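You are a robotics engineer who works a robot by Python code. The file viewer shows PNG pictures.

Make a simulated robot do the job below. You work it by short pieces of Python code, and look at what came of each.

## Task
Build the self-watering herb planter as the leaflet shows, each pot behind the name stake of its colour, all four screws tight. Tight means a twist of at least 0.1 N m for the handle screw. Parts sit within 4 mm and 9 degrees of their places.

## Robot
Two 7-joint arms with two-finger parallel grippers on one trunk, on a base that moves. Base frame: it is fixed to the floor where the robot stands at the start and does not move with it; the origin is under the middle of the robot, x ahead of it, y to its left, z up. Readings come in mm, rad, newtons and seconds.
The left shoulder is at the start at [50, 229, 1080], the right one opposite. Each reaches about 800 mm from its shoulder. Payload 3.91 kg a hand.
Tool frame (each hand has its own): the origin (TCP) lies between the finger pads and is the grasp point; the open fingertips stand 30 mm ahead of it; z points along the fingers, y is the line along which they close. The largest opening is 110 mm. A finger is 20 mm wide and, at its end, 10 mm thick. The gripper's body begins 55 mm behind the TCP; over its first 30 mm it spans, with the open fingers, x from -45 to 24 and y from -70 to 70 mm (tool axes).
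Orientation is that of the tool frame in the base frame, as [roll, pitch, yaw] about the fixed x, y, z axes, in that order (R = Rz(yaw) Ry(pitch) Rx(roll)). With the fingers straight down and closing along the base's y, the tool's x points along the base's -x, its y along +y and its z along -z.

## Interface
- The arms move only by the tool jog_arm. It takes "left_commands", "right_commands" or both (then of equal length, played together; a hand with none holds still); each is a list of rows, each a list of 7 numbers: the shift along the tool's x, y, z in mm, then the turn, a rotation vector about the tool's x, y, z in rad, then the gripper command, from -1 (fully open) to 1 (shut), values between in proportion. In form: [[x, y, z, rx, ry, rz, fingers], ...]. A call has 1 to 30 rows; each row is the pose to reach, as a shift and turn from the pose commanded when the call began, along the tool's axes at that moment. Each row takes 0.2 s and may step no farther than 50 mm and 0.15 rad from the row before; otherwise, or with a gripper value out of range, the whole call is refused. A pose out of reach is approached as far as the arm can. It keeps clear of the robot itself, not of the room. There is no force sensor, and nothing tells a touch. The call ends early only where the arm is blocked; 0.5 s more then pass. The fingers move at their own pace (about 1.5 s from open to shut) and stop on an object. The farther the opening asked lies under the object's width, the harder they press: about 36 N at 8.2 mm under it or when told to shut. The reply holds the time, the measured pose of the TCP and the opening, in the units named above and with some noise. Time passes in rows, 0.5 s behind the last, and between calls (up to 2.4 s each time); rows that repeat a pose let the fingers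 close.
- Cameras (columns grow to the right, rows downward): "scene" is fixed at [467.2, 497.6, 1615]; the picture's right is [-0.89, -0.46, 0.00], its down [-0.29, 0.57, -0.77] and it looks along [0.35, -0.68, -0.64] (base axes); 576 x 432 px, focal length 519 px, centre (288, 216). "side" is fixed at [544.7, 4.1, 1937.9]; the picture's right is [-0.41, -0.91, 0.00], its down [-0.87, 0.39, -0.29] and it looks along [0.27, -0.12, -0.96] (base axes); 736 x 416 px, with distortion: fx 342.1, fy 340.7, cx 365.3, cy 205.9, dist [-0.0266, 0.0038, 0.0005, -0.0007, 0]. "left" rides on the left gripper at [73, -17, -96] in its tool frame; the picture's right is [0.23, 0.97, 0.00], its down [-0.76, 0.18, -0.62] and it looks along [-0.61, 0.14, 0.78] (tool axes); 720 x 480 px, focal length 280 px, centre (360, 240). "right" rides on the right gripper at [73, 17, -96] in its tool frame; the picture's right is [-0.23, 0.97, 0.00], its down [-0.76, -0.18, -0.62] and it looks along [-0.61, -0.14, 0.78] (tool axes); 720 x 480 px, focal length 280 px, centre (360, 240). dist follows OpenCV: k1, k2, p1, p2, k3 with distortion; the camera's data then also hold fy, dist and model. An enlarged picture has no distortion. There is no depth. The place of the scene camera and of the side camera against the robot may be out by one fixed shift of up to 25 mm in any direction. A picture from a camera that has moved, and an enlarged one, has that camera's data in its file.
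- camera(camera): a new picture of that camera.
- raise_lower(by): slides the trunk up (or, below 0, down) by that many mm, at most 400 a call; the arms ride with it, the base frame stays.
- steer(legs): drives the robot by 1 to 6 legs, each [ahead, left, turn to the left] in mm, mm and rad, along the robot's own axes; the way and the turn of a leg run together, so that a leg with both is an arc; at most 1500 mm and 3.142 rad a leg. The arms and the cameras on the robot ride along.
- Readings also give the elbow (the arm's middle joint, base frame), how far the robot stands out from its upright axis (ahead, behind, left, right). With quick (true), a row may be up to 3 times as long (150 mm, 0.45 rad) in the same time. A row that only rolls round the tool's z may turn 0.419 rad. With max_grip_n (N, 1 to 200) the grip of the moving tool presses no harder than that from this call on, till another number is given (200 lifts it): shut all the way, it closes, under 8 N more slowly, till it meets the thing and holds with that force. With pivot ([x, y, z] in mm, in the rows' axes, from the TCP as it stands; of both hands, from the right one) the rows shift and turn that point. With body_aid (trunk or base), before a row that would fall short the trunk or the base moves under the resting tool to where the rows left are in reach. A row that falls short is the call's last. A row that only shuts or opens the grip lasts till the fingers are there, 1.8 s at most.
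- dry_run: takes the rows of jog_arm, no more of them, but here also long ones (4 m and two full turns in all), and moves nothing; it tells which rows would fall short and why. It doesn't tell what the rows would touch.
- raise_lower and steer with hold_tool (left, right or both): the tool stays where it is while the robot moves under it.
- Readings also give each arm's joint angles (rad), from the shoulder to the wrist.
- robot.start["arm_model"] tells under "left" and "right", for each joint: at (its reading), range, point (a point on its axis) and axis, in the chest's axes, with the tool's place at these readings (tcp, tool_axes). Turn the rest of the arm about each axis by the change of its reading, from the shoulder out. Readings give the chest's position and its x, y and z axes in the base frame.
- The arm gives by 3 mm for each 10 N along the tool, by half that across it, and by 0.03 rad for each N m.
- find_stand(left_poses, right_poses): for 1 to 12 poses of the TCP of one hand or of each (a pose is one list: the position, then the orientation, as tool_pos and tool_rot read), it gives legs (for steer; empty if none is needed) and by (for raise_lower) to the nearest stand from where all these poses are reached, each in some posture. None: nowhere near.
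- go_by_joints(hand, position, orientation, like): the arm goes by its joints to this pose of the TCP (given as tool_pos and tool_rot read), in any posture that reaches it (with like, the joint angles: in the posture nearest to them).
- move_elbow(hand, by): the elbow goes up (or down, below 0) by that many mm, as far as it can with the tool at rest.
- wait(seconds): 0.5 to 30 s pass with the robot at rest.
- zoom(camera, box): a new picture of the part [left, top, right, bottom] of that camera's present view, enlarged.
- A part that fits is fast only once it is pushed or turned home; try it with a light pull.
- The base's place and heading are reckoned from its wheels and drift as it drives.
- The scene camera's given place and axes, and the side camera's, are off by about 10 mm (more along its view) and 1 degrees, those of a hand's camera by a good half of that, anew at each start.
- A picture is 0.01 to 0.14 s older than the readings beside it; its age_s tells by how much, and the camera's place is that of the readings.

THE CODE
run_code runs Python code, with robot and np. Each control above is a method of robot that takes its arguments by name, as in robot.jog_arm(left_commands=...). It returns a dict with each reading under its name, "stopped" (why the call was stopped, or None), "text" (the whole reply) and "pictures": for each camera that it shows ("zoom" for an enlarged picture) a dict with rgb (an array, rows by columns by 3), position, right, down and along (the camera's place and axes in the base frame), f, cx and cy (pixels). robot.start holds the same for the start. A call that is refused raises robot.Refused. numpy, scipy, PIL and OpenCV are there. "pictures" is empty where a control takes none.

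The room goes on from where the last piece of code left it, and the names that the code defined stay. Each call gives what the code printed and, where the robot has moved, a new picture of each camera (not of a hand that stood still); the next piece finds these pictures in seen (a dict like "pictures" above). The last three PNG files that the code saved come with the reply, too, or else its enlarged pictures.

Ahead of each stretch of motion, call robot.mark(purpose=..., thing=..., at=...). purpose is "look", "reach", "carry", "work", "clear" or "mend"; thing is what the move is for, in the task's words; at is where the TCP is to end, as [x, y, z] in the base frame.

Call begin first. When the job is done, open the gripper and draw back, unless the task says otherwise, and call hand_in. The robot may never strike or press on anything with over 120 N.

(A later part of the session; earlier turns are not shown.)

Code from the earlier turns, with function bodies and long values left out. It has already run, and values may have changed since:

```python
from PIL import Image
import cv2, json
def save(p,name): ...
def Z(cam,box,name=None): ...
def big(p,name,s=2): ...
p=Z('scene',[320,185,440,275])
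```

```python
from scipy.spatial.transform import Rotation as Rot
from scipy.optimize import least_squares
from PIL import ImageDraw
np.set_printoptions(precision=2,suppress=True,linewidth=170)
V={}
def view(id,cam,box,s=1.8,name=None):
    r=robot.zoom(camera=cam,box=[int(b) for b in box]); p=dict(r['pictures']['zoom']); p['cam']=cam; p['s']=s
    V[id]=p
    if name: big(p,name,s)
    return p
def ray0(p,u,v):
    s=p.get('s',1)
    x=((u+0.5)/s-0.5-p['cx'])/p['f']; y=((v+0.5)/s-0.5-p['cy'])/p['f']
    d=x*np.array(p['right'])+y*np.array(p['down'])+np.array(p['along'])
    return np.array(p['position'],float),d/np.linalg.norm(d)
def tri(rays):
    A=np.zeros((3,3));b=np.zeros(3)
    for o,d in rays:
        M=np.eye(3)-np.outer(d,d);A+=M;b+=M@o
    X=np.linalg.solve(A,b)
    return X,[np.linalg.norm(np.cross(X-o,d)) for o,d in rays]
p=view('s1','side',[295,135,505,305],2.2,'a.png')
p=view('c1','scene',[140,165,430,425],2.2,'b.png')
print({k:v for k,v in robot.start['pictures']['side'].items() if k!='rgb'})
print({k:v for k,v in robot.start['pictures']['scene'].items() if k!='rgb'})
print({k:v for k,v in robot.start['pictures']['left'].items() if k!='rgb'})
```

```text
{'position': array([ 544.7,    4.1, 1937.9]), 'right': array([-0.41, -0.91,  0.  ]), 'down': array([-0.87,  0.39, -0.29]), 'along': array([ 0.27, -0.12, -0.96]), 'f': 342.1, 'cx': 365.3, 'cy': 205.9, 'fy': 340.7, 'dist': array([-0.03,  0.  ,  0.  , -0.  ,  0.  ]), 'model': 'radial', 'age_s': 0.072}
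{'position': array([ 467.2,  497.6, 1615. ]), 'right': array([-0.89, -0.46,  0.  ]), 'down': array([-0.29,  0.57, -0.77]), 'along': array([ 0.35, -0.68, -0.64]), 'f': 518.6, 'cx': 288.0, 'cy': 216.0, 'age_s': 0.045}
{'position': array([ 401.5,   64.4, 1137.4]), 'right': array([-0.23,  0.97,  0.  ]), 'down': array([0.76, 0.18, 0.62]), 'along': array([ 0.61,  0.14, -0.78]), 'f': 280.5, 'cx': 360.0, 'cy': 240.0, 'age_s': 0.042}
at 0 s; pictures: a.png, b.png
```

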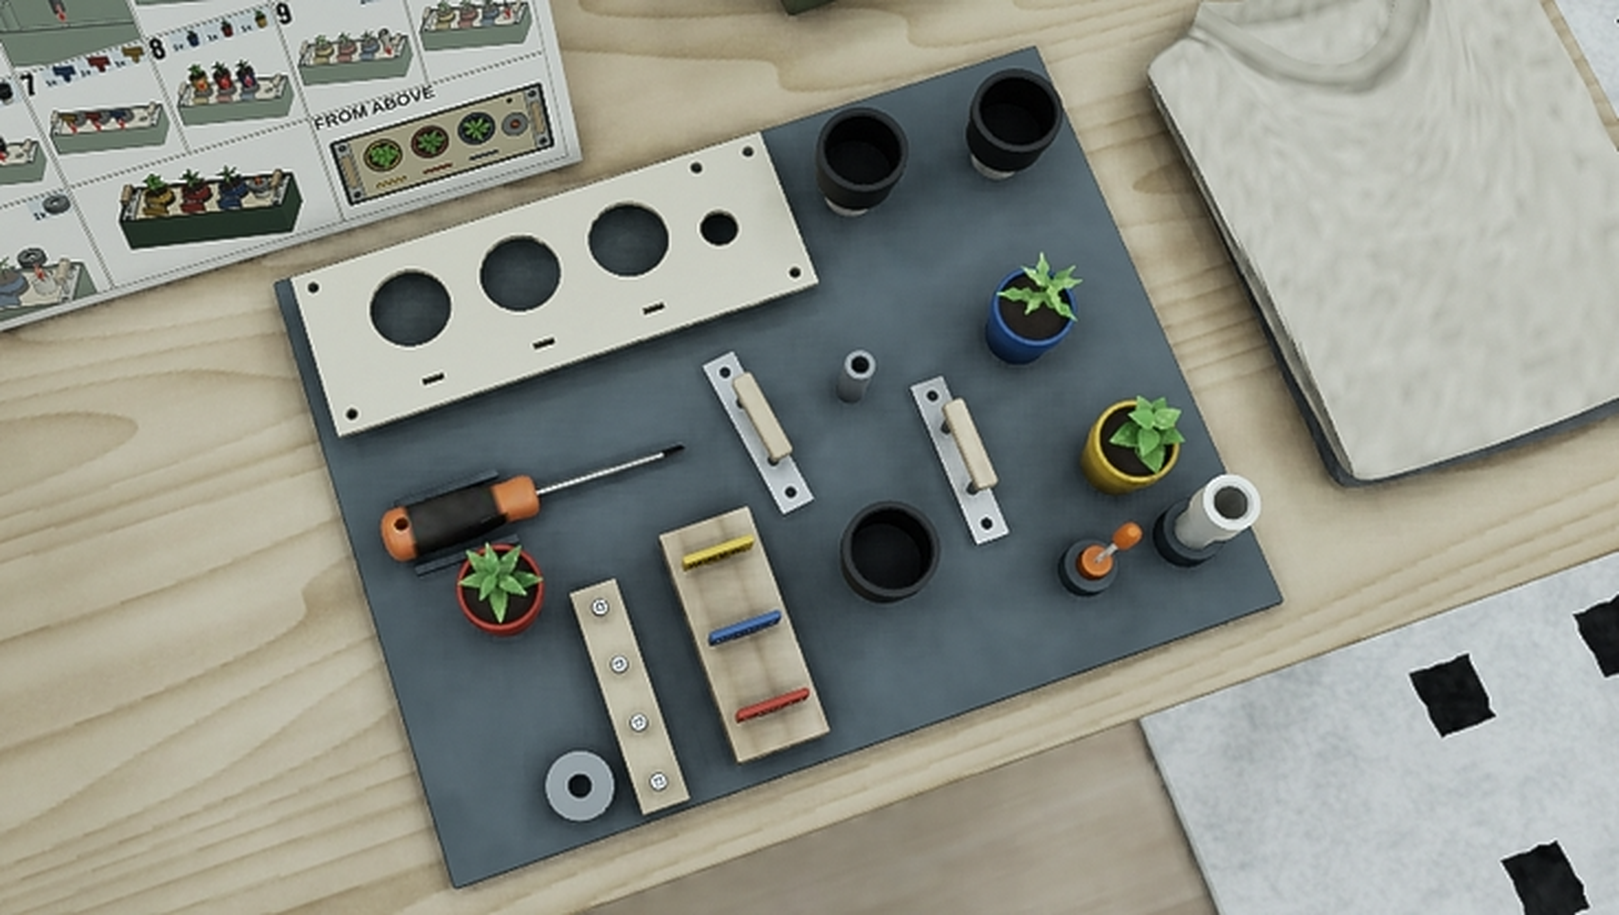

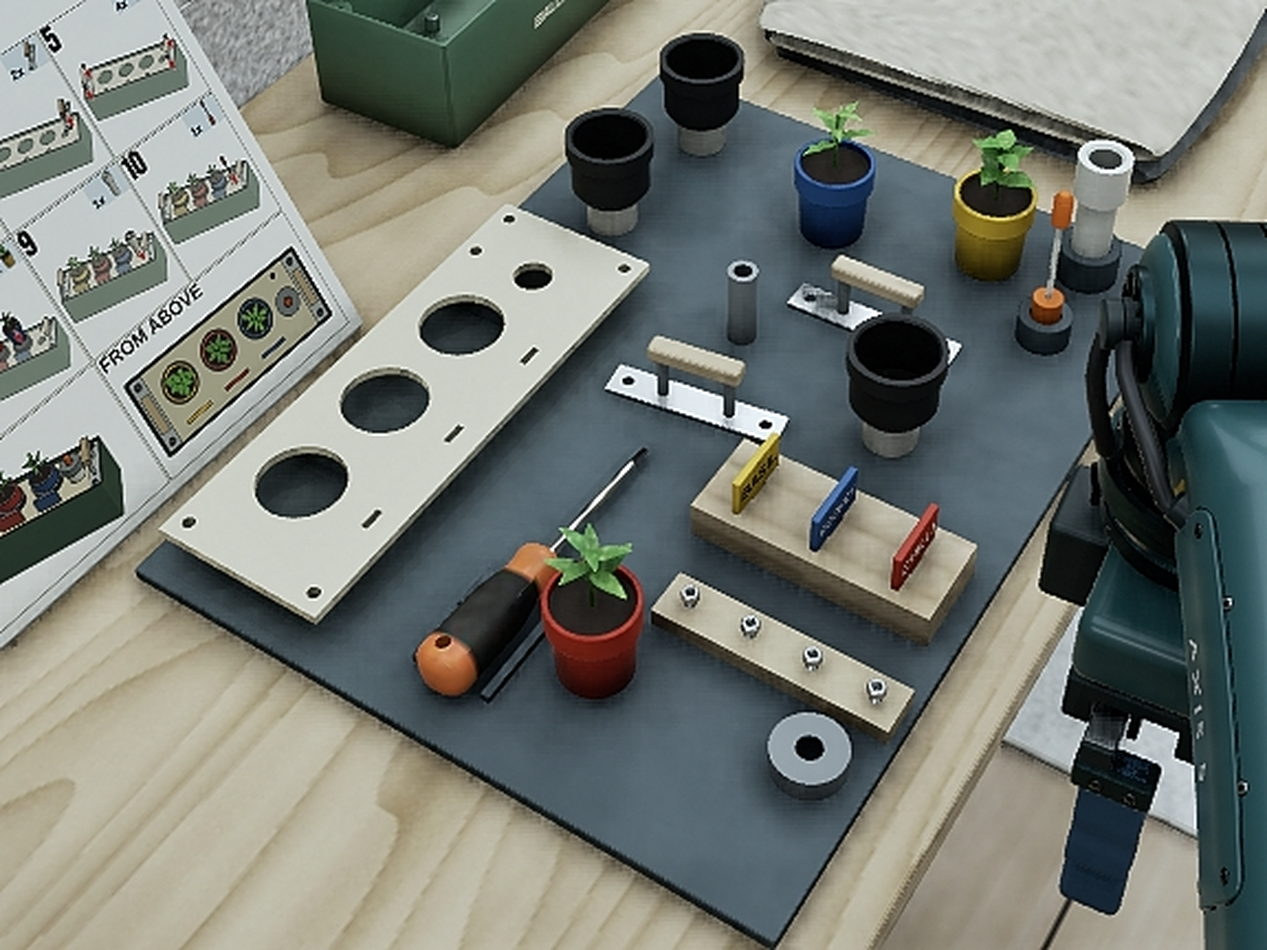

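```python
p=view('s2','side',[375,68,495,140],1.8); p=view('c2','scene',[185,100,315,210],2.2)
M={
'deck_h_BL':[('s1',313,287),('c1',188,522)],
'deck_h_FL':[('s1',351,413),('c1',313,592)],
'deck_h_BR':[('s1',748,152),('c1',509,219)],
'deck_h_FR':[('s1',794,272),('c1',624,268)],
'deck_key':[('s1',696,167),('c1',475,251)],
'deck_tube':[('s1',718,228),('c1',532,275)],
'deck_1':[('s1',410,307),('c1',301,482)],
'deck_2':[('s1',520,273),('c1',385,400)],
'deck_3':[('s1',628,239),('c1',461,324)],
'slot1':[('s1',433,379),('c1',372,518)],
'slot2':[('s1',543,343),('c1',454,433)],
'slot3':[('s1',653,308),('c1',529,356)],
'spacer':[('s1',859,364),('c1',742,270)],
'hA_far':[('s1',724,372),('c1',628,381)],
'hA_near':[('s1',790,492),('c1',765,424)],
'hB_far':[('s1',932,396),('c1',809,297)],
'cap':[('s1',579,786),('c1',809,747)],
'scr1':[('s1',600,606),('c1',689,592)],
'scr2':[('s1',619,663),('c1',750,622)],
'scr3':[('s1',639,721),('c1',812,654)],
'scr4':[('s1',658,781),('c1',876,686)],
'tube':[('s1',1231,502),('c1',1106,158)],
'cupA':[('s1',862,151),('c1',609,137)],
'cupB':[('s1',1015,111),('c1',702,58)],
'cupC':[('s1',890,551),('c1',898,349)],
'mat_FL':[('s1',455,887),('c1',772,943)],
'mat_BL':[('s1',275,283),('c1',136,570)],
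'drv_tip':[('s1',683,448),('c1',646,451)],
'drv_hole':[('s1',401,524),('c1',443,642)],
'boss_BR':[('s2',972,98),('c2',767,148)],
'boss_BL':[('s2',209,359),('c2',241,579)],
'stud':[('s2',439,396),('c2',459,601)],
'keytip':[('s2',890,107),('c2',709,166)],
'rim_BL':[('s2',162,318),('c2',167,553)],
'rim_FL':[('s2',289,594),('c2',489,666)],
'rim_FR':[('s2',1150,291),('c2',1047,164)],
'rim_BR':[('s2',1001,33),('c2',755,87)],
}
for k,obs in M.items():
    X,e=tri([ray0(V[i],u,v) for i,u,v in obs]); print(k,X,np.round(e[0]*2,1))
```

```text
deck_h_BL [996.36  17.36 820.25] 9.8
deck_h_FL [906.67  27.04 823.22] 8.0
deck_h_BR [ 969.59 -282.7   815.  ] 6.1
deck_h_FR [ 879.59 -272.27  817.92] 4.5
deck_key [ 973.79 -246.52  814.65] 6.9
deck_tube [ 927.64 -240.2   818.25] 5.3
deck_1 [958.46 -34.65 819.25] 8.6
deck_2 [ 951.51 -109.04  818.07] 7.5
deck_3 [ 944.76 -183.11  817.89] 6.2
slot1 [906.78 -29.01 822.44] 7.0
slot2 [ 900.45 -102.94  821.18] 6.7
slot3 [ 894.25 -177.84  818.37] 5.8
spacer [ 799.72 -275.05  846.9 ] 2.3
hA_far [ 841.93 -205.03  796.69] 4.7
hA_near [ 752.05 -208.19  799.7 ] 2.0
hB_far [ 772.48 -321.15  797.59] 1.3
cap [638.46  -9.44 817.51] 0.4
scr1 [731.9  -65.87 818.19] 2.2
scr2 [694.91 -61.89 819.83] 1.8
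scr3 [658.33 -58.34 819.78] 0.8
scr4 [621.47 -53.69 822.14] 0.2
tube [ 625.04 -425.72  888.6 ] 2.5
cupA [ 924.32 -338.39  859.05] 3.7
cupB [ 907.91 -440.84  860.65] 4.0
cupC [ 683.78 -233.42  869.23] 1.3
mat_FL [616.12  82.35 802.23] 0.5
mat_BL [1021.     39.6   790.53] 11.1
drv_tip [ 805.83 -158.44  798.81] 4.6
drv_hole [826.57  25.87 828.24] 5.6
boss_BR [1158.25 -693.58  848.68] 7.4
boss_BL [1168.52 -386.13  855.  ] 11.1
stud [1155.66 -480.71  792.04] 9.3
keytip [1160.8  -657.59  859.24] 8.2
rim_BL [1184.5  -373.95  866.54] 10.1
rim_FL [1065.77 -365.09  869.44] 7.9
rim_FR [1052.37 -700.26  865.67] 4.3
rim_BR [1171.31 -709.07  861.5 ] 7.5
at 0 s; pictures: 018_zoom.png, 019_zoom.png
```

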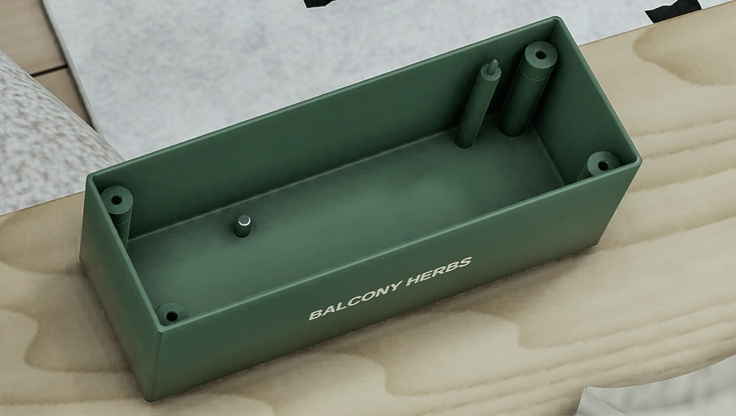

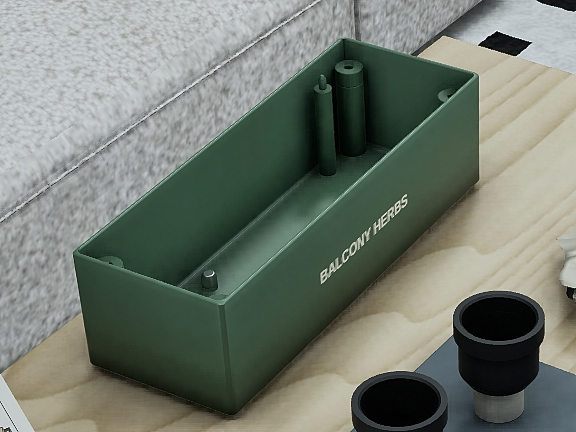

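```python
ps=robot.start['pictures']['side']
def proj_side_full(X):
    d=X-np.array(ps['position']); x=d@ps['right']/(d@ps['along']); y=d@ps['down']/(d@ps['along'])
    k1,k2,p1,p2,k3=ps['dist']; r2=x*x+y*y; f=1+k1*r2+k2*r2*r2+k3*r2**3
    xd=x*f+2*p1*x*y+p2*(r2+2*x*x); yd=y*f+p1*(r2+2*y*y)+2*p2*x*y
    return xd*ps['f']+ps['cx'], yd*ps['fy']+ps['cy']
def plan(z,name,img=None,x0=-400,x1=2400,y0=-2000,y1=1400,res=3):
    xs=np.arange(x1,x0,-res); ys=np.arange(y1,y0,-res)
    XX,YY=np.meshgrid(xs,ys,indexing='ij'); P=np.stack([XX,YY,np.full_like(XX,z)],-1).astype(float)
    u,v=proj_side_full(P)
    im=cv2.remap((ps['rgb'] if img is None else img).astype(np.uint8),u.astype(np.float32),v.astype(np.float32),cv2.INTER_CUBIC)
    for x in range(x0,x1,200):
        r=int((x1-x)/res); cv2.line(im,(0,r),(im.shape[1],r),(255,255,0),1); cv2.putText(im,str(x),(2,r-2),0,0.45,(255,0,0),1)
    for y in range(y0,y1,200):
        c=int((y1-y)/res); cv2.line(im,(c,0),(c,im.shape[0]),(255,255,0),1); cv2.putText(im,str(y),(c+2,12),0,0.45,(255,0,0),1)
    Image.fromarray(im).save(name)
plan(790,'a.png'); plan(0,'b.png',x0=-800,x1=2800,y0=-2600,y1=1800,res=4)
p=view('t','side',[250,300,640,416],1.8,'c.png')
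down=[np.pi,0,np.pi]
for P in ([1160,-690,900],[1165,-386,900]):
    print(robot.find_stand(right_poses=[P+down])['text'])
print(robot.find_stand(right_poses=[[1160,-690,900]+down,[1165,-386,900]+down,[1070,-380,900]+down,[1070,-690,900]+down])['text'])
```

```text
legs: [[825.0, -1050.0, 0.0], [0.0, 0.0, 1.047]]
by: -100.0
legs: None
by: None
legs: None
by: None
at 0 s; pictures: scene, side, a.png, b.png, c.png
```

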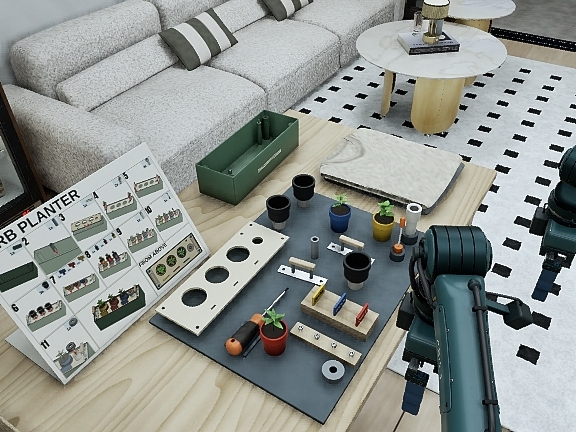

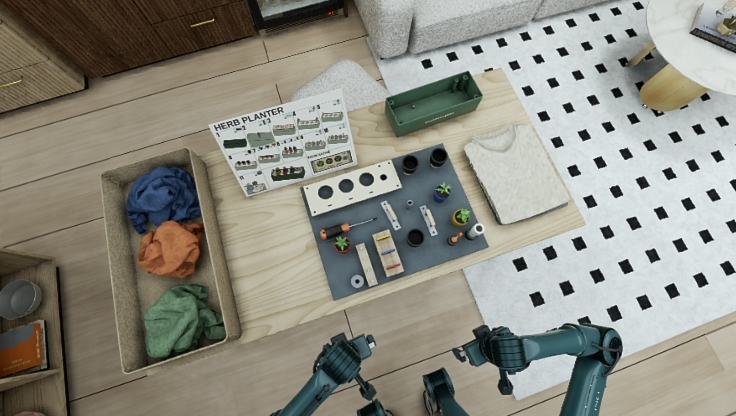

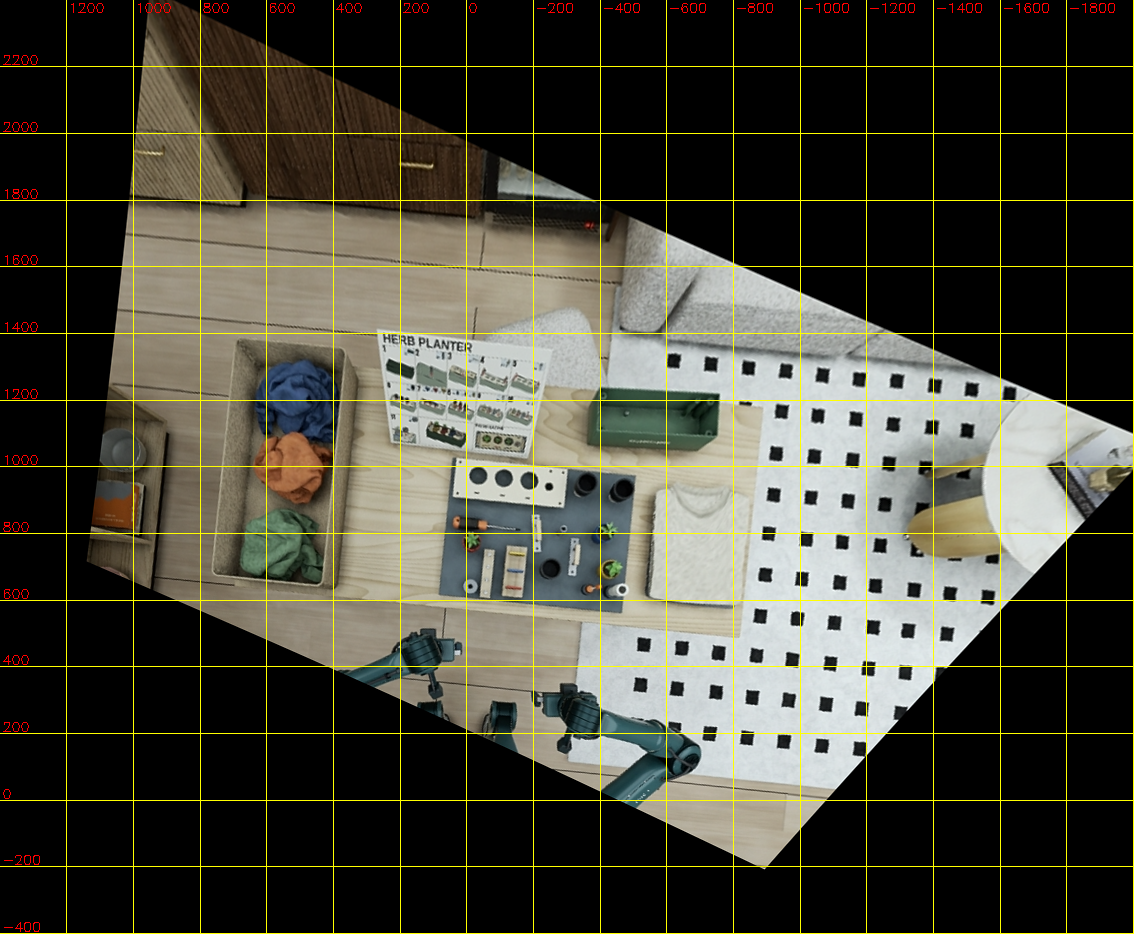

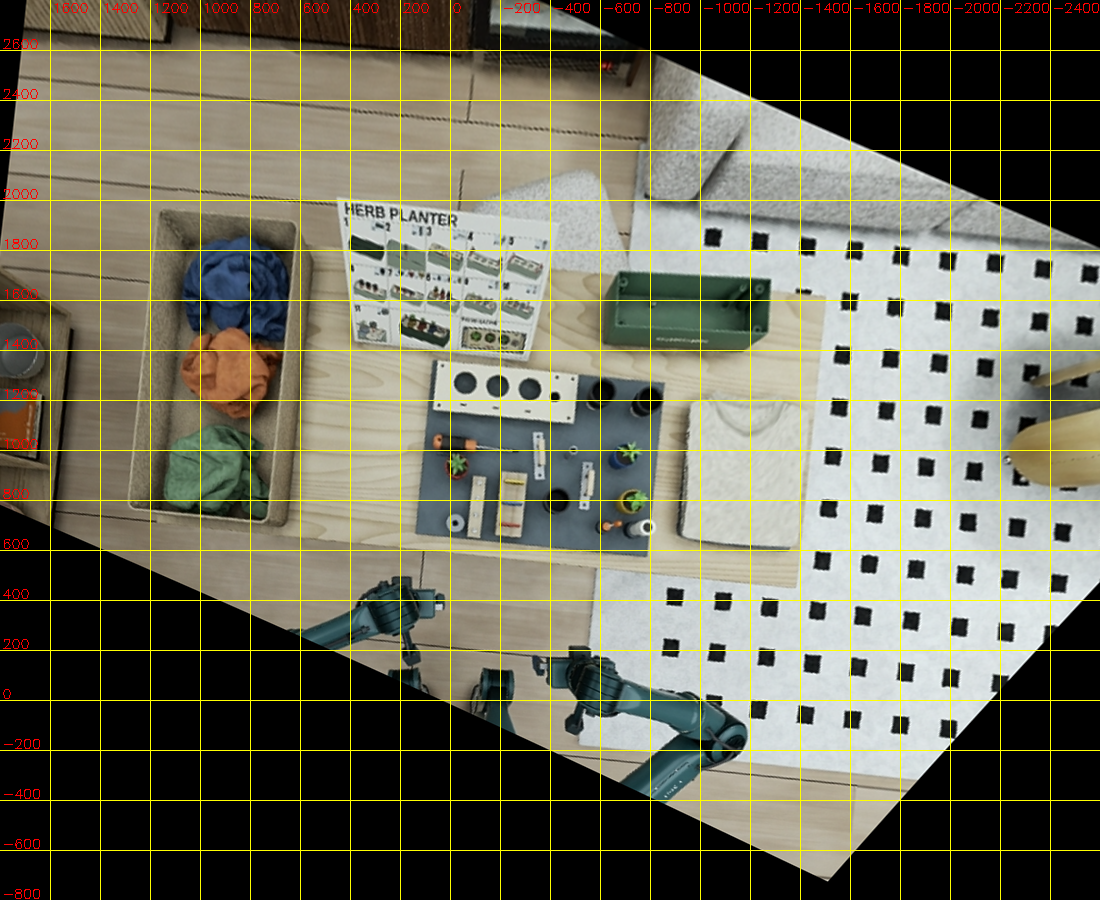

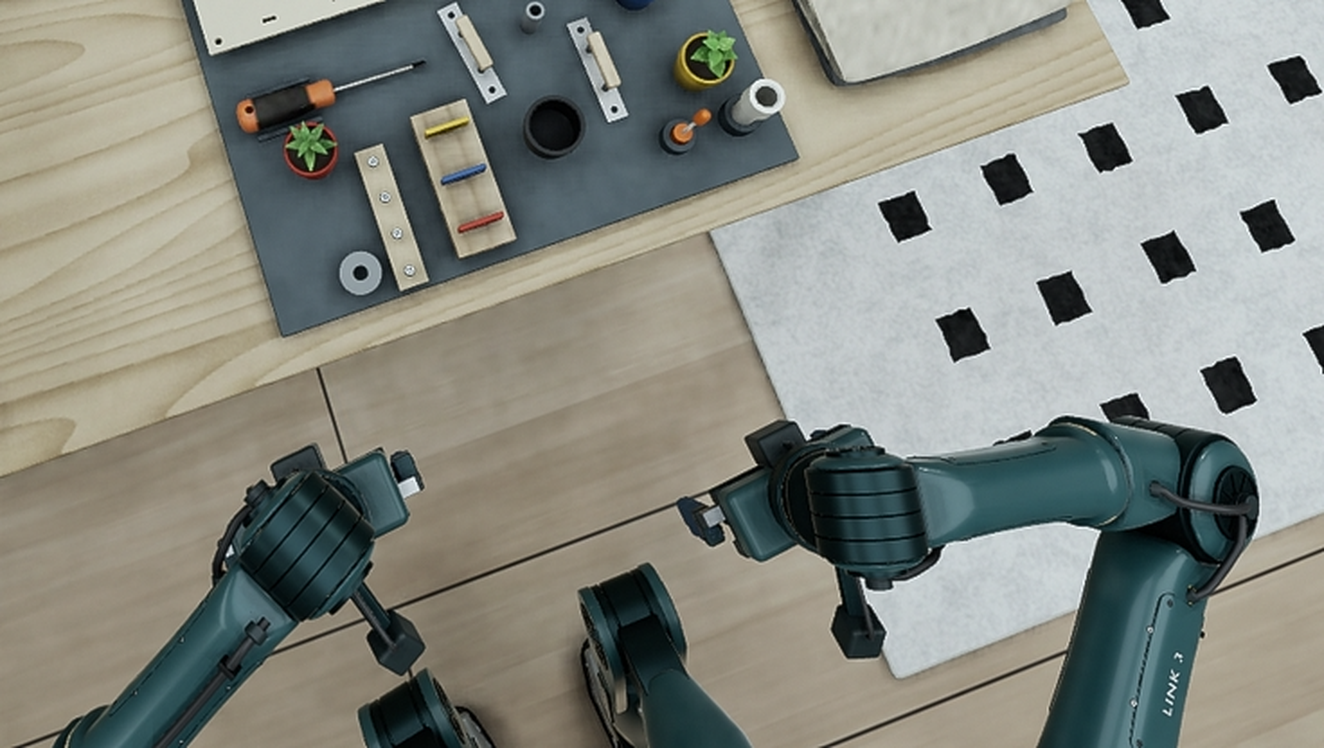

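```python
for y in (-200,-400,-540):
  for x in (800,900,950,1000,1050,1100,1150):
    r=robot.find_stand(right_poses=[[x,y,900]+down]); r2=robot.find_stand(left_poses=[[x,y,900]+down])
    print(x,y,'R',r['legs'],r['by'],' L',r2['legs'],r2['by'])
```

```text
800 -200 R [[300.0, 0.0, 0.0]] 0.0  L [[375.0, -150.0, 0.0]] 0.0
900 -200 R [[375.0, 0.0, 0.0]] 0.0  L [[375.0, -300.0, 0.0]] 0.0
950 -200 R [[375.0, 0.0, 0.0], [0.0, 0.0, 0.262]] 0.0  L [[375.0, -300.0, 0.0], [0.0, 0.0, -0.262]] 0.0
1000 -200 R [[375.0, 75.0, 0.0], [0.0, 0.0, 0.524]] 0.0  L [[300.0, -150.0, 0.0], [0.0, 0.0, -1.047]] 0.0
1050 -200 R [[375.0, 75.0, 0.0], [0.0, 0.0, 0.524]] 0.0  L [[375.0, 0.0, 0.0], [0.0, 0.0, -1.571]] 0.0
1100 -200 R [[375.0, 75.0, 0.0], [0.0, 0.0, 0.524]] 0.0  L [[375.0, 0.0, 0.0], [0.0, 0.0, -1.571]] 0.0
1150 -200 R None None  L [[375.0, 0.0, 0.0], [0.0, 0.0, -1.571]] 0.0
800 -400 R [[300.0, 0.0, 0.0]] 0.0  L [[375.0, -375.0, 0.0]] 0.0
900 -400 R [[375.0, -75.0, 0.0]] 0.0  L [[375.0, -375.0, 0.0], [0.0, 0.0, -0.262]] 0.0
950 -400 R [[375.0, -75.0, 0.0], [0.0, 0.0, 0.262]] 0.0  L [[300.0, -225.0, 0.0], [0.0, 0.0, -1.047]] 0.0
1000 -400 R [[300.0, -225.0, 0.0], [0.0, 0.0, 1.047]] 0.0  L [[300.0, -375.0, 0.0], [0.0, 0.0, -1.047]] 0.0
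1050 -400 R [[300.0, -300.0, 0.0], [0.0, 0.0, 1.047]] 0.0  L [[375.0, -300.0, 0.0], [0.0, 0.0, -1.571]] -200.0
1100 -400 R [[300.0, -300.0, 0.0], [0.0, 0.0, 1.047]] 0.0  L [[375.0, -300.0, 0.0], [0.0, 0.0, -1.571]] -200.0
1150 -400 R None None  L [[900.0, -1125.0, 0.0]] 0.0
800 -540 R [[300.0, -150.0, 0.0]] 0.0  L [[375.0, -450.0, 0.0]] 0.0
900 -540 R [[375.0, -225.0, 0.0]] 0.0  L [[300.0, -525.0, 0.0], [0.0, 0.0, -0.524]] 0.0
950 -540 R [[375.0, -150.0, 0.0], [0.0, 0.0, 0.262]] 0.0  L [[300.0, -375.0, 0.0], [0.0, 0.0, -1.047]] 0.0
1000 -540 R [[300.0, -375.0, 0.0], [0.0, 0.0, 1.047]] 0.0  L [[300.0, -525.0, 0.0], [0.0, 0.0, -1.047]] 0.0
1050 -540 R [[300.0, -450.0, 0.0], [0.0, 0.0, 1.047]] 0.0  L [[675.0, -1125.0, 0.0]] 0.0
1100 -540 R [[300.0, -450.0, 0.0], [0.0, 0.0, 1.047]] 0.0  L [[750.0, -1125.0, 0.0]] 0.0
1150 -540 R [[825.0, -1050.0, 0.0], [0.0, 0.0, 1.571]] 0.0  L [[825.0, -1125.0, 0.0]] 0.0
at 0 s; pictures: scene, side
```

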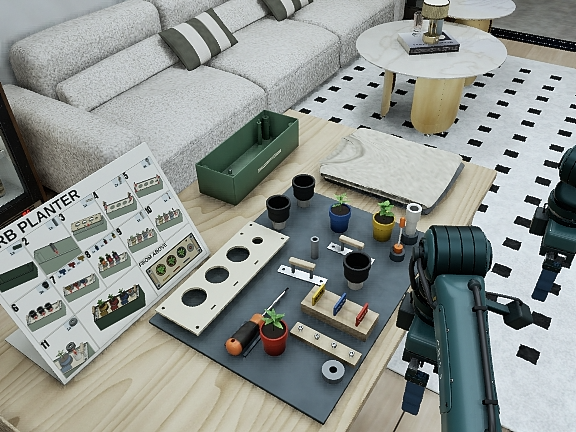

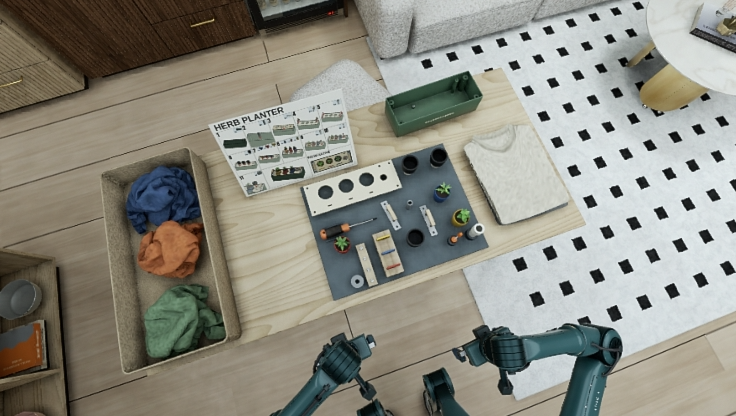

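```python
import time
r=robot.camera(camera='left'); print(r.keys()); print(r['text'])
r=robot.zoom(camera='left',box=[100,120,340,320]); print(r.keys()); print(r['text'])
np.set_printoptions(precision=4,suppress=True,linewidth=170)
for i in range(6):
    r=robot.camera(camera='left'); p=r['pictures']['left']; print(p['position'],p['along'],p['right'],r.get('left_tool_pos'),r.get('clock'))
print(robot.start['left_tool_pos'],robot.start['left_tool_rot'])
r=robot.dry_run(left_commands=[[0,0,-10,0,0,0,-1]]); print(r.keys(), r['text'])
print([m for m in dir(robot) if not m.startswith('_')])
```

```text
dict_keys(['stopped', 'text', 'taken', 'pictures'])
taken
dict_keys(['stopped', 'text', '2.40 times; it has an f, cx and cy of its own', 'pictures'])
2.40 times; it has an f, cx and cy of its own
[ 401.5   64.4 1137.4] [ 0.6053  0.1419 -0.7833] [-0.2277  0.9737  0.0005] None None
[ 401.5   64.4 1137.4] [ 0.6053  0.1419 -0.7833] [-0.2277  0.9737  0.0005] None None
[ 401.5   64.4 1137.4] [ 0.6053  0.1419 -0.7833] [-0.2277  0.9737  0.0005] None None
[ 401.5   64.4 1137.4] [ 0.6053  0.1419 -0.7833] [-0.2277  0.9737  0.0005] None None
[ 401.5   64.4 1137.4] [ 0.6053  0.1419 -0.7833] [-0.2277  0.9737  0.0005] None None
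[ 401.5   64.4 1137.4] [ 0.6053  0.1419 -0.7833] [-0.2277  0.9737  0.0005] None None
[472.9, 82.8, 1041.4] [3.141, 0.0, -3.141]
dict_keys(['stopped', 'text', 'every row is in reach', 'pictures']) every row is in reach
['Refused', 'start']
at 0 s; pictures: scene, side, 069_zoom.png
```

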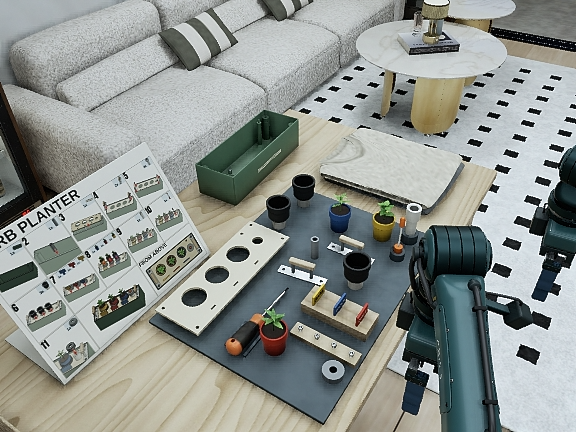

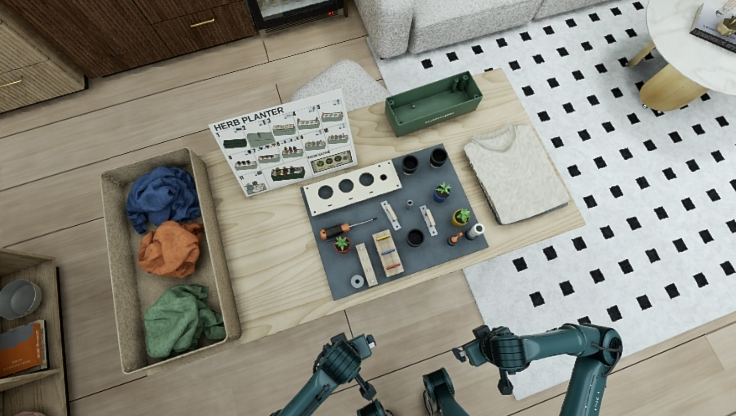

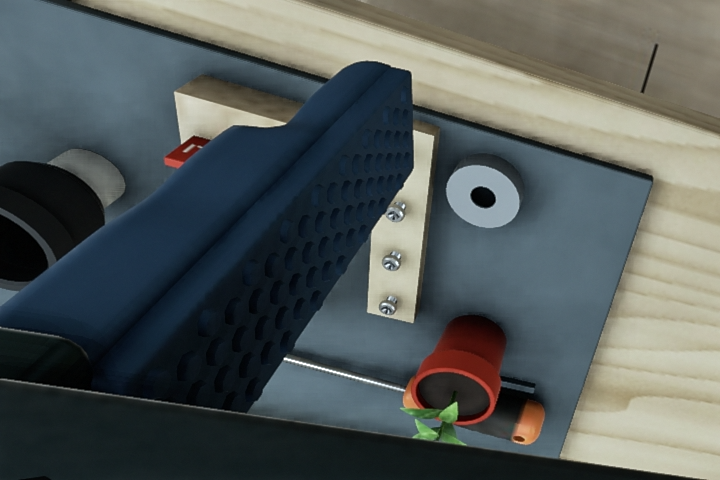

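```python
LIB=r'''
import numpy as np, cv2
from PIL import Image
from scipy.spatial.transform import Rotation as Rot
from scipy.optimize import least_squares
from scipy.ndimage import gaussian_filter, map_coordinates
def rv(v): return Rot.from_rotvec(v).as_matrix()
def Rz(a): return rv([0,0,a])
def Rx(a): return rv([a,0,0])
def Ry(a): return rv([0,a,0])
def eul(e): return Rot.from_euler('xyz',e).as_matrix()
def toeul(R): return Rot.from_matrix(R).as_euler('xyz')
def torv(R): return Rot.from_matrix(R).as_rotvec()
def A(*a): return np.array(a,float)
def camR(p):
    R=np.array([p['right'],p['down'],p['along']],float).T
    u,s,vt=np.linalg.svd(R); return u@vt
def standT(st,C=None):
    C=C or CAL
    b=C.get('st%d'%st)
    if b is None: return np.eye(3),np.zeros(3)
    R=rv(b[3:]); c=STC.get(st,np.zeros(3))
    return R, c-R@c+b[:3]
def campose(p,C=None):
    C=C or CAL
    if 'R0' not in p: p['R0']=camR(p); p['o0']=np.array(p['position'],float)
    R=p['R0']; o=p['o0']; c=C[p['cam']]
    if p['cam'] in ('scene','side'):
        return o+c[:3], R@rv(c[3:])
    o=o+R@c[:3]; R=R@rv(c[3:])
    e=C.get('sh%s'%p['shot'])
    if e is not None: o=o+e[:3]; R=rv(e[3:])@R
    Rs,ts=standT(p['stand'],C)
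    return Rs@o+ts, Rs@R
def proj(p,X,C=None):
    o,R=campose(p,C); d=(np.asarray(X,float)-o)@R
    return np.stack([d[...,0]/d[...,2]*p['f']+p['cx'],d[...,1]/d[...,2]*p['f']+p['cy']],-1)
def ray(p,uv,C=None):
    o,R=campose(p,C); uv=np.asarray(uv,float)
    d=np.stack([(uv[...,0]-p['cx'])/p['f'],(uv[...,1]-p['cy'])/p['f'],np.ones(uv.shape[:-1])],-1)@R.T
    return o,d/np.linalg.norm(d,axis=-1,keepdims=True)
def onz(p,uv,z,C=None):
    o,d=ray(p,uv,C); t=(z-o[2])/d[...,2]
    return o+d*t[...,None]
def onplane(p,uv,P0,n,C=None):
    o,d=ray(p,uv,C); t=((P0-o)@n)/(d@n)
    return o+d*np.asarray(t)[...,None]
def samp(p,X,sig=0.7):
    key='g%.1f'%sig
    if key not in p: p[key]=cv2.GaussianBlur(p['rgb'].astype(np.float32),(0,0),sig) if sig>0 else p['rgb'].astype(np.float32)
    uv=proj(p,X)-0.5
    sh=uv.shape[:-1]; uv=uv.reshape(-1,2)
    out=np.stack([map_coordinates(p[key][...,k],[uv[:,1],uv[:,0]],order=1,mode='nearest') for k in range(3)],-1)
    return out.reshape(sh+(3,))
def ortho(p,X0,half,n=300,ax=None):
    # picture of the plane through X0: up = ax[0], left = ax[1]
    ax=np.eye(3) if ax is None else ax
    hx,hy=(half,half) if np.isscalar(half) else half
    ny=n; nx=int(round(n*hx/hy))
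    a=hx-(np.arange(nx)+.5)*2*hx/nx; b=hy-(np.arange(ny)+.5)*2*hy/ny
    P=np.asarray(X0,float)+a[:,None,None]*ax[0]+b[None,:,None]*ax[1]
    uv=(proj(p,P)-0.5).astype(np.float32)
    im=cv2.remap(p['rgb'].astype(np.uint8),uv[...,0],uv[...,1],cv2.INTER_CUBIC)
    def topx(X):
        d=np.asarray(X,float)-X0
        return np.stack([(hy-d@ax[1])*ny/(2*hy)-.5,(hx-d@ax[0])*nx/(2*hx)-.5],-1)
    return np.ascontiguousarray(im),topx
def poly(im,pts,col,closed=True,th=1):
    cv2.polylines(im,[np.round(np.asarray(pts)*16).astype(np.int32).reshape(-1,1,2)],closed,col,th,cv2.LINE_AA,4)
def circ3(X,r,ax=None,n=72):
    ax=np.eye(3) if ax is None else ax
    t=np.linspace(0,2*np.pi,n,endpoint=False)
    return np.asarray(X,float)+r*(np.cos(t)[:,None]*ax[0]+np.sin(t)[:,None]*ax[1])
def fitcirc(p,X0,r0,search=3,pol=0,dr=None,rs=0.1,ax=None,fixr=False,angs=None,label='',outer=False,sig=0.7):
    # pol +1: brighter outside, -1: brighter inside, 0: any colour edge
    ax=np.eye(3) if ax is None else ax
    X0=np.asarray(X0,float); o,_=campose(p); px=np.linalg.norm(X0-o)/p['f']
    t=np.linspace(0,2*np.pi,72,endpoint=False) if angs is None else np.radians(np.linspace(angs[0],angs[1],60))
    U=np.cos(t)[:,None]*ax[0]+np.sin(t)[:,None]*ax[1]
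    h=max(px*1.0,0.05)
    def grad(P,Ud):
        a=samp(p,P+h*Ud,sig); b=samp(p,P-h*Ud,sig)
        if pol==0: return np.linalg.norm(a-b,axis=-1)/1.73
        return pol*(a-b).mean(-1)
    c=X0.copy(); r=r0
    if search>0:
        st=max(px*0.8,search/14); g=np.arange(-search,search+1e-6,st)
        G=np.stack(np.meshgrid(g,g,indexing='ij'),-1).reshape(-1,2); CC=X0+G[:,:1]*ax[0]+G[:,1:]*ax[1]
        best=-1e9; hh=h; h=max(h,st*0.7)
        for rr in ([r0] if fixr else np.linspace(r0*(1-rs),r0*(1+rs),int(min(9,max(3,2*rs*r0/st+1))))):
            gv=grad(CC[:,None]+rr*U[None,::2],U[None,::2]); sc=(np.sign(gv)*np.sqrt(np.abs(gv))).mean(1)
            i=sc.argmax()
            if sc[i]>best: best=sc[i]; c=CC[i]; r=rr
        h=hh
    dr=dr or max(2.5*px,0.5)
    for it in range(3):
        rr=r+np.linspace(-dr,dr,41)
        gv=grad(c+rr[None,:,None]*U[:,None],U[:,None])
        k=gv.argmax(1)
        if outer:
            for i in range(len(k)):
                g_=gv[i]; pk=[j for j in range(1,40) if g_[j]>=g_[j-1] and g_[j]>g_[j+1] and g_[j]>max(0.25*g_.max(),6)]
                if pk: k[i]=pk[-1]
        w=gv[np.arange(len(k)),k]; ok=(k>0)&(k<40)&(w>max(2,0.12*np.percentile(w,80)))
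        if ok.sum()<8: break
        E=(c+rr[k][:,None]*U)[ok]; e2=np.stack([(E-X0)@ax[0],(E-X0)@ax[1]],-1)
        c2=A((c-X0)@ax[0],(c-X0)@ax[1])
        f=lambda q: np.linalg.norm(e2-q[:2],axis=1)-(r0 if fixr else q[2])
        s=least_squares(f,np.r_[c2,r],loss='cauchy',f_scale=px*0.4)
        c=X0+s.x[0]*ax[0]+s.x[1]*ax[1]; r=r0 if fixr else s.x[2]; res=s.fun
    else: pass
    try: inl=(np.abs(res)<px*0.8).sum()/len(t)
    except: inl=0; E=np.zeros((0,3))
    im,topx=ortho(p,c,r*1.45+1.5,180,ax)
    for q in topx(circ3(c,r,ax,24)): cv2.circle(im,(int(round(q[0])),int(round(q[1]))),1,(255,0,255),-1)
    cv2.drawMarker(im,(90,90),(0,255,255),0,7,1)
    cv2.putText(im,label,(2,12),0,0.42,(255,60,0),1); cv2.putText(im,'r%.2f q%.2f'%(r,inl),(2,175),0,0.42,(255,60,0),1)
    SHEET.append(im)
    return dict(c=c,r=r,q=inl,uv=proj(p,c))
SHEET=[]
def sheet(name,cols=7):
    if not SHEET: return
    h=max(i.shape[0] for i in SHEET); w=max(i.shape[1] for i in SHEET); cols=min(cols,len(SHEET)); rows=-(-len(SHEET)//cols)
    S=np.zeros((rows*h,cols*w,3),np.uint8)
    for k,i in enumerate(SHEET): S[k//cols*h:k//cols*h+i.shape[0],k%cols*w:k%cols*w+i.shape[1]]=i
    Image.fromarray(S).save(name); SHEET.clear()
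'''
exec(LIB)
CAL={k:np.zeros(6) for k in ('scene','side','left','right')}; STC={}; STAND=0; SHOT=0
SIZE={'scene':(576,432),'side':(736,416),'left':(720,480),'right':(720,480)}
BASEV={}
def tag(p,cam):
    p=dict(p); p['cam']=cam; p['stand']=STAND; p['shot']='%s%d'%(cam[0],SHOT); return p
def full(cam):
    p=tag(robot.camera(camera=cam)['pictures'][cam],cam); BASEV[cam]=p; return p
def fullproj(cam,X):
    p=BASEV.get(cam)
    if p is None or (cam in('left','right') and p['shot']!='%s%d'%(cam[0],SHOT)): p=full(cam)
    if cam!='side': return proj(p,X)
    o,R=campose(p); d=(np.asarray(X,float)-o)@R; x=d[...,0]/d[...,2]; y=d[...,1]/d[...,2]
    k1,k2,p1,p2,k3=p['dist']; r2=x*x+y*y; f=1+k1*r2+k2*r2*r2
    return np.stack([(x*f+2*p1*x*y+p2*(r2+2*x*x))*p['f']+p['cx'],(y*f+p1*(r2+2*y*y)+2*p2*x*y)*p['fy']+p['cy']],-1)
def zat(cam,X,zf=6):
    uv=fullproj(cam,X); W,H=SIZE[cam]; w=W/zf; h=H/zf
    if not(-5<uv[0]<W+5 and -5<uv[1]<H+5): return None
    l=int(round(np.clip(uv[0]-w/2,0,W-w))); t=int(round(np.clip(uv[1]-h/2,0,H-h)))
    return tag(robot.zoom(camera=cam,box=[l,t,min(W,int(round(l+w))),min(H,int(round(t+h)))])['pictures']['zoom'],cam)
OBS=[]; LM={}
def slim(p): 
    campose(p); return {k:p[k] for k in ('cam','stand','shot','R0','o0','f','cx','cy')}
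def addobs(name,p,uv,sig=0.5): OBS.append(dict(n=name,p=slim(p),uv=np.array(uv,float),s=sig))
for k in V: V[k]=tag(V[k],V[k]['cam'])
for k,obs in M.items():
    for i,u,v in obs: addobs('m_'+k,V[i],(A(u,v)+0.5)/V[i]['s'],1.0)
PRI={'scene':[20]*3+[0.02]*3,'side':[20]*3+[0.02]*3,'left':[5]*3+[0.01]*3,'right':[5]*3+[0.01]*3}
from scipy.sparse import lil_matrix
CONS=[]   # (names, function(LM)->residuals)
def BA(free=None,show=1,thr=2.5):
    global CAL
    names=sorted(set(o['n'] for o in OBS)); byn={n:[o for o in OBS if o['n']==n] for n in names}
    for n in names:
        if n not in LM and len(byn[n])>1: LM[n]=tri([ray(o['p'],o['uv']) for o in byn[n]])[0]
    names=[n for n in names if n in LM]; obs=[o for o in OBS if o['n'] in LM]
    keys=['scene','side','left','right']; pri=dict(PRI)
    for o in obs:
        p=o['p']
        if p['cam'] in('left','right'):
            k='sh'+p['shot']
            if k not in keys: keys.append(k); pri[k]=[0.4]*3+[0.001]*3; CAL.setdefault(k,np.zeros(6))
            k='st%d'%p['stand']
            if p['stand']>0 and k not in keys: keys.append(k); pri[k]=[30,30,0.7,0.0007,0.0007,0.04]; CAL.setdefault(k,np.zeros(6))
    ki={k:6*i for i,k in enumerate(keys)}; n0=6*len(keys); li={n:n0+3*i for i,n in enumerate(names)}
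    sc=np.concatenate([pri[k] for k in keys]+[np.ones(3*len(names))])
    x0=np.concatenate([CAL[k] for k in keys]+[LM[n] for n in names])
    groups={}
    for j,o in enumerate(obs):
        p=o['p']; g=p['cam'] if p['cam'] in('scene','side') else p['shot']
        groups.setdefault(g,[]).append(j)
    GD=[]
    for g,js in groups.items():
        GD.append((obs[js[0]]['p'],np.array(js),np.array([li[obs[j]['n']] for j in js]),np.array([(obs[j]['uv']-A(obs[j]['p']['cx'],obs[j]['p']['cy']))/obs[j]['p']['f'] for j in js]),np.array([obs[j]['p']['f']/obs[j]['s'] for j in js])))
    cons=[c for c in CONS if all(n in li for n in c[0])]
    def f(x):
        C=dict(CAL); C.update({k:x[i:i+6] for k,i in ki.items()}); r=np.zeros((len(obs),2))
        for p,js,ls,xy,w in GD:
            o,R=campose(p,C); d=(x[ls[:,None]+np.arange(3)]-o)@R
            r[js]=(d[:,:2]/d[:,2:]-xy)*w[:,None]
        nr=np.linalg.norm(r,axis=1,keepdims=True); r=r*np.sqrt(2*4*(np.sqrt(1+nr**2/4)-1)+1e-18)/(nr+1e-9)
        return np.concatenate([r.ravel(),x[:n0]/sc[:n0]]+[np.atleast_1d(c[1](*[x[li[n]:li[n]+3] for n in c[0]])).ravel() for c in cons])
    x=x0.copy(); lam=1e-6
    from scipy.optimize._numdiff import approx_derivative, group_columns
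    m=len(f(x)); S=lil_matrix((m,len(x)),dtype=int)
    for j,o in enumerate(obs):
        p=o['p']; ks=[p['cam']]+(['sh'+p['shot']]+(['st%d'%p['stand']] if p['stand']>0 else []) if p['cam'] in('left','right') else [])
        for k in ks: S[2*j:2*j+2,ki[k]:ki[k]+6]=1
        S[2*j:2*j+2,li[o['n']]:li[o['n']]+3]=1
    r0=2*len(obs)
    for i in range(n0): S[r0+i,i]=1
    r0+=n0
    for c in cons:
        k=np.atleast_1d(c[1](*[LM[n] for n in c[0]])).size
        for n in c[0]: S[r0:r0+k,li[n]:li[n]+3]=1
        r0+=k
    S=S.tocsr(); gc=group_columns(S); r=f(x)
    for it in range(25):
        J=approx_derivative(lambda y:f(x+y*sc),np.zeros(len(x)),abs_step=1e-5,method='2-point',sparsity=(S,gc)); H=(J.T@J).toarray(); g=J.T@r
        for _ in range(8):
            dx=-np.linalg.solve(H+lam*np.diag(np.diag(H))+1e-9*np.eye(len(x)),g)*sc; r2=f(x+dx)
            if r2@r2<=r@r: break
            lam*=10
        else: break
        done=r@r-r2@r2<1e-3; x=x+dx; r=r2; lam/=10
        if done: break
    for k,i in ki.items(): CAL[k]=x[i:i+6].copy()
    for n,i in li.items(): LM[n]=x[i:i+3].copy()
    global SD; sd=np.sqrt(np.abs(np.diag(np.linalg.inv(H+1e-9*np.eye(len(x))))))*sc
    SD={k:sd[i:i+6] for k,i in ki.items()}; SD.update({n:sd[i:i+3] for n,i in li.items()})
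    e=np.array([np.linalg.norm(proj(o['p'],LM[o['n']])-o['uv'])/o['s'] for o in obs])
    if show:
        print('BA obs',len(obs),'rms(sig)',round(np.sqrt((e**2).mean()/2),2),'outl',[(o['n'],o['p']['shot'],round(v,1)) for o,v in zip(obs,e) if v>thr*1.4])
        if show>1:
            for k in keys:
                if not k.startswith('sh'): print(k,np.round(CAL[k][:3],2),np.round(CAL[k][3:],4),'sd',np.round(SD[k][:3],1),np.round(SD[k][3:],4))
def level(names,s=0.1): CONS.append((names,lambda *P:(np.array([p[2] for p in P])-np.mean([p[2] for p in P]))/s))
level(['m_'+k for k in M if k.startswith(('deck','slot'))],0.5); level(['m_scr%d'%i for i in (1,2,3,4)],0.5); level(['m_mat_FL','m_mat_BL'],0.5); level(['m_rim_BL','m_rim_FL','m_rim_FR','m_rim_BR'],0.5); level(['m_cupA','m_cupB','m_cupC'],0.5); level(['m_hA_far','m_hA_near','m_hB_far'],0.5)
BA(show=2)
for n in LM: print(n,np.round(LM[n],1))
```

```text
BA obs 74 rms(sig) 0.18 outl []
scene [-8.69  4.62 10.48] [ 0.0008 -0.0109  0.016 ] sd [15.2 18.7 16.2] [0.0066 0.0113 0.0099]
side [  8.73  -4.6  -10.47] [-0.003  -0.004   0.0034] sd [15.2 18.7 16.2] [0.0105 0.012  0.0133]
left [0. 0. 0.] [0. 0. 0.] sd [5. 5. 5.] [0.01 0.01 0.01]
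right [0. 0. 0.] [0. 0. 0.] sd [5. 5. 5.] [0.01 0.01 0.01]
m_boss_BL [1163.2 -374.2  872.1]
m_boss_BR [1147.9 -670.   870.1]
m_cap [645.4  -8.1 811.5]
m_cupA [ 924.5 -329.8  869.9]
m_cupB [ 908.2 -431.1  870. ]
m_cupC [ 688.5 -230.   870. ]
m_deck_1 [963.7 -32.  823.7]
m_deck_2 [ 955.8 -105.6  823.7]
m_deck_3 [ 948.5 -178.9  823.7]
m_deck_h_BL [1002.6   19.4  823.7]
m_deck_h_BR [ 971.3 -276.2  823.7]
m_deck_h_FL [913.8  28.7 823.7]
m_deck_h_FR [ 882.9 -266.8  823.7]
m_deck_key [ 975.6 -240.3  823.7]
m_deck_tube [ 931.1 -235.5  823.8]
m_drv_hole [834.1  27.2 826.3]
m_drv_tip [ 811.3 -155.2  800.4]
m_hA_far [ 846.4 -200.6  801. ]
m_hA_near [ 757.3 -204.5  801. ]
m_hB_far [ 776.7 -315.6  801. ]
m_keytip [1150.7 -635.4  880.2]
m_mat_BL [1028.2   41.6  793. ]
m_mat_FL [623.7  83.8 793. ]
m_rim_BL [1178.7 -362.2  883.9]
m_rim_BR [1159.7 -684.   883.9]
m_rim_FL [1063.2 -354.7  883.9]
m_rim_FR [1045.3 -678.2  884. ]
m_scr1 [738.4 -64.  816.3]
m_scr2 [701.5 -60.4 816.3]
m_scr3 [664.7 -56.5 816.3]
m_scr4 [628.  -52.5 816.3]
m_slot1 [913.3 -27.2 823.7]
m_slot2 [ 905.9 -100.4  823.8]
m_slot3 [ 898.2 -173.7  823.7]
m_spacer [ 803.3 -269.9  851.5]
m_stud [1150.3 -466.1  810.1]
m_tube [ 628.7 -418.8  891.1]
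at 0 s; pictures: none, as the robot has not moved
```

```python
CIR={}  # name -> (r, pol, outer, search)
def defc(n,X,r,pol=0,outer=False): LM[n]=np.array(X,float); CIR[n]=dict(r=r,pol=pol,outer=outer)
for k in ('deck_h_BL','deck_h_FL','deck_h_BR','deck_h_FR','deck_key'): defc(k,LM['m_'+k],3.7,1,True)
for k in ('deck_1','deck_2','deck_3'): defc(k,LM['m_'+k],26.5,1,True)
defc('deck_tube',LM['m_deck_tube'],12.5,1,True)
for k in ('hA_far','hA_near','hB_far'): defc(k,LM['m_'+k],3.5,1,True)
defc('cap',LM['m_cap'],7,1,True); defc('spacer',LM['m_spacer'],5,1,True)
defc('boss_BR',LM['m_boss_BR'],3,1); defc('boss_BL',LM['m_boss_BL'],3,1)
for k in ('cupA','cupB','cupC'): defc(k,LM['m_'+k],24.5,1)
defc('tube',LM['m_tube'],17,-1)
RAD={}
def meas(n,cam,p=None,search=2,add=True,minq=0.45,zf=6,sig=0.4,**kw):
    d=CIR[n]
    if p is None: p=zat(cam,LM[n],zf)
    if p is None: return None
    a=dict(pol=d['pol'],outer=d['outer'],rs=0.15 if d['r']<8 else 0.06); a.update(kw)
    f=fitcirc(p,LM[n],d['r'],search=search,label=n+' '+cam[:2],**a); f['p']=p
    if add and f['q']>=minq: addobs(n,p,f['uv'],sig); RAD.setdefault(n,[]).append((slim(p),f['uv'],f['r']/np.linalg.norm(f['c']-campose(p)[0])))
    return f
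def radius(n): return np.round([a*np.linalg.norm(LM[n]-campose(p)[0]) for p,uv,a in RAD[n]],2)
t0=time.time()
for n in list(CIR):
    for cam in ('side','scene'): meas(n,cam,search=1.5)
sheet('a.png',8); print(time.time()-t0)
```

```text
45.619224071502686
at 0 s; pictures: a.png
```

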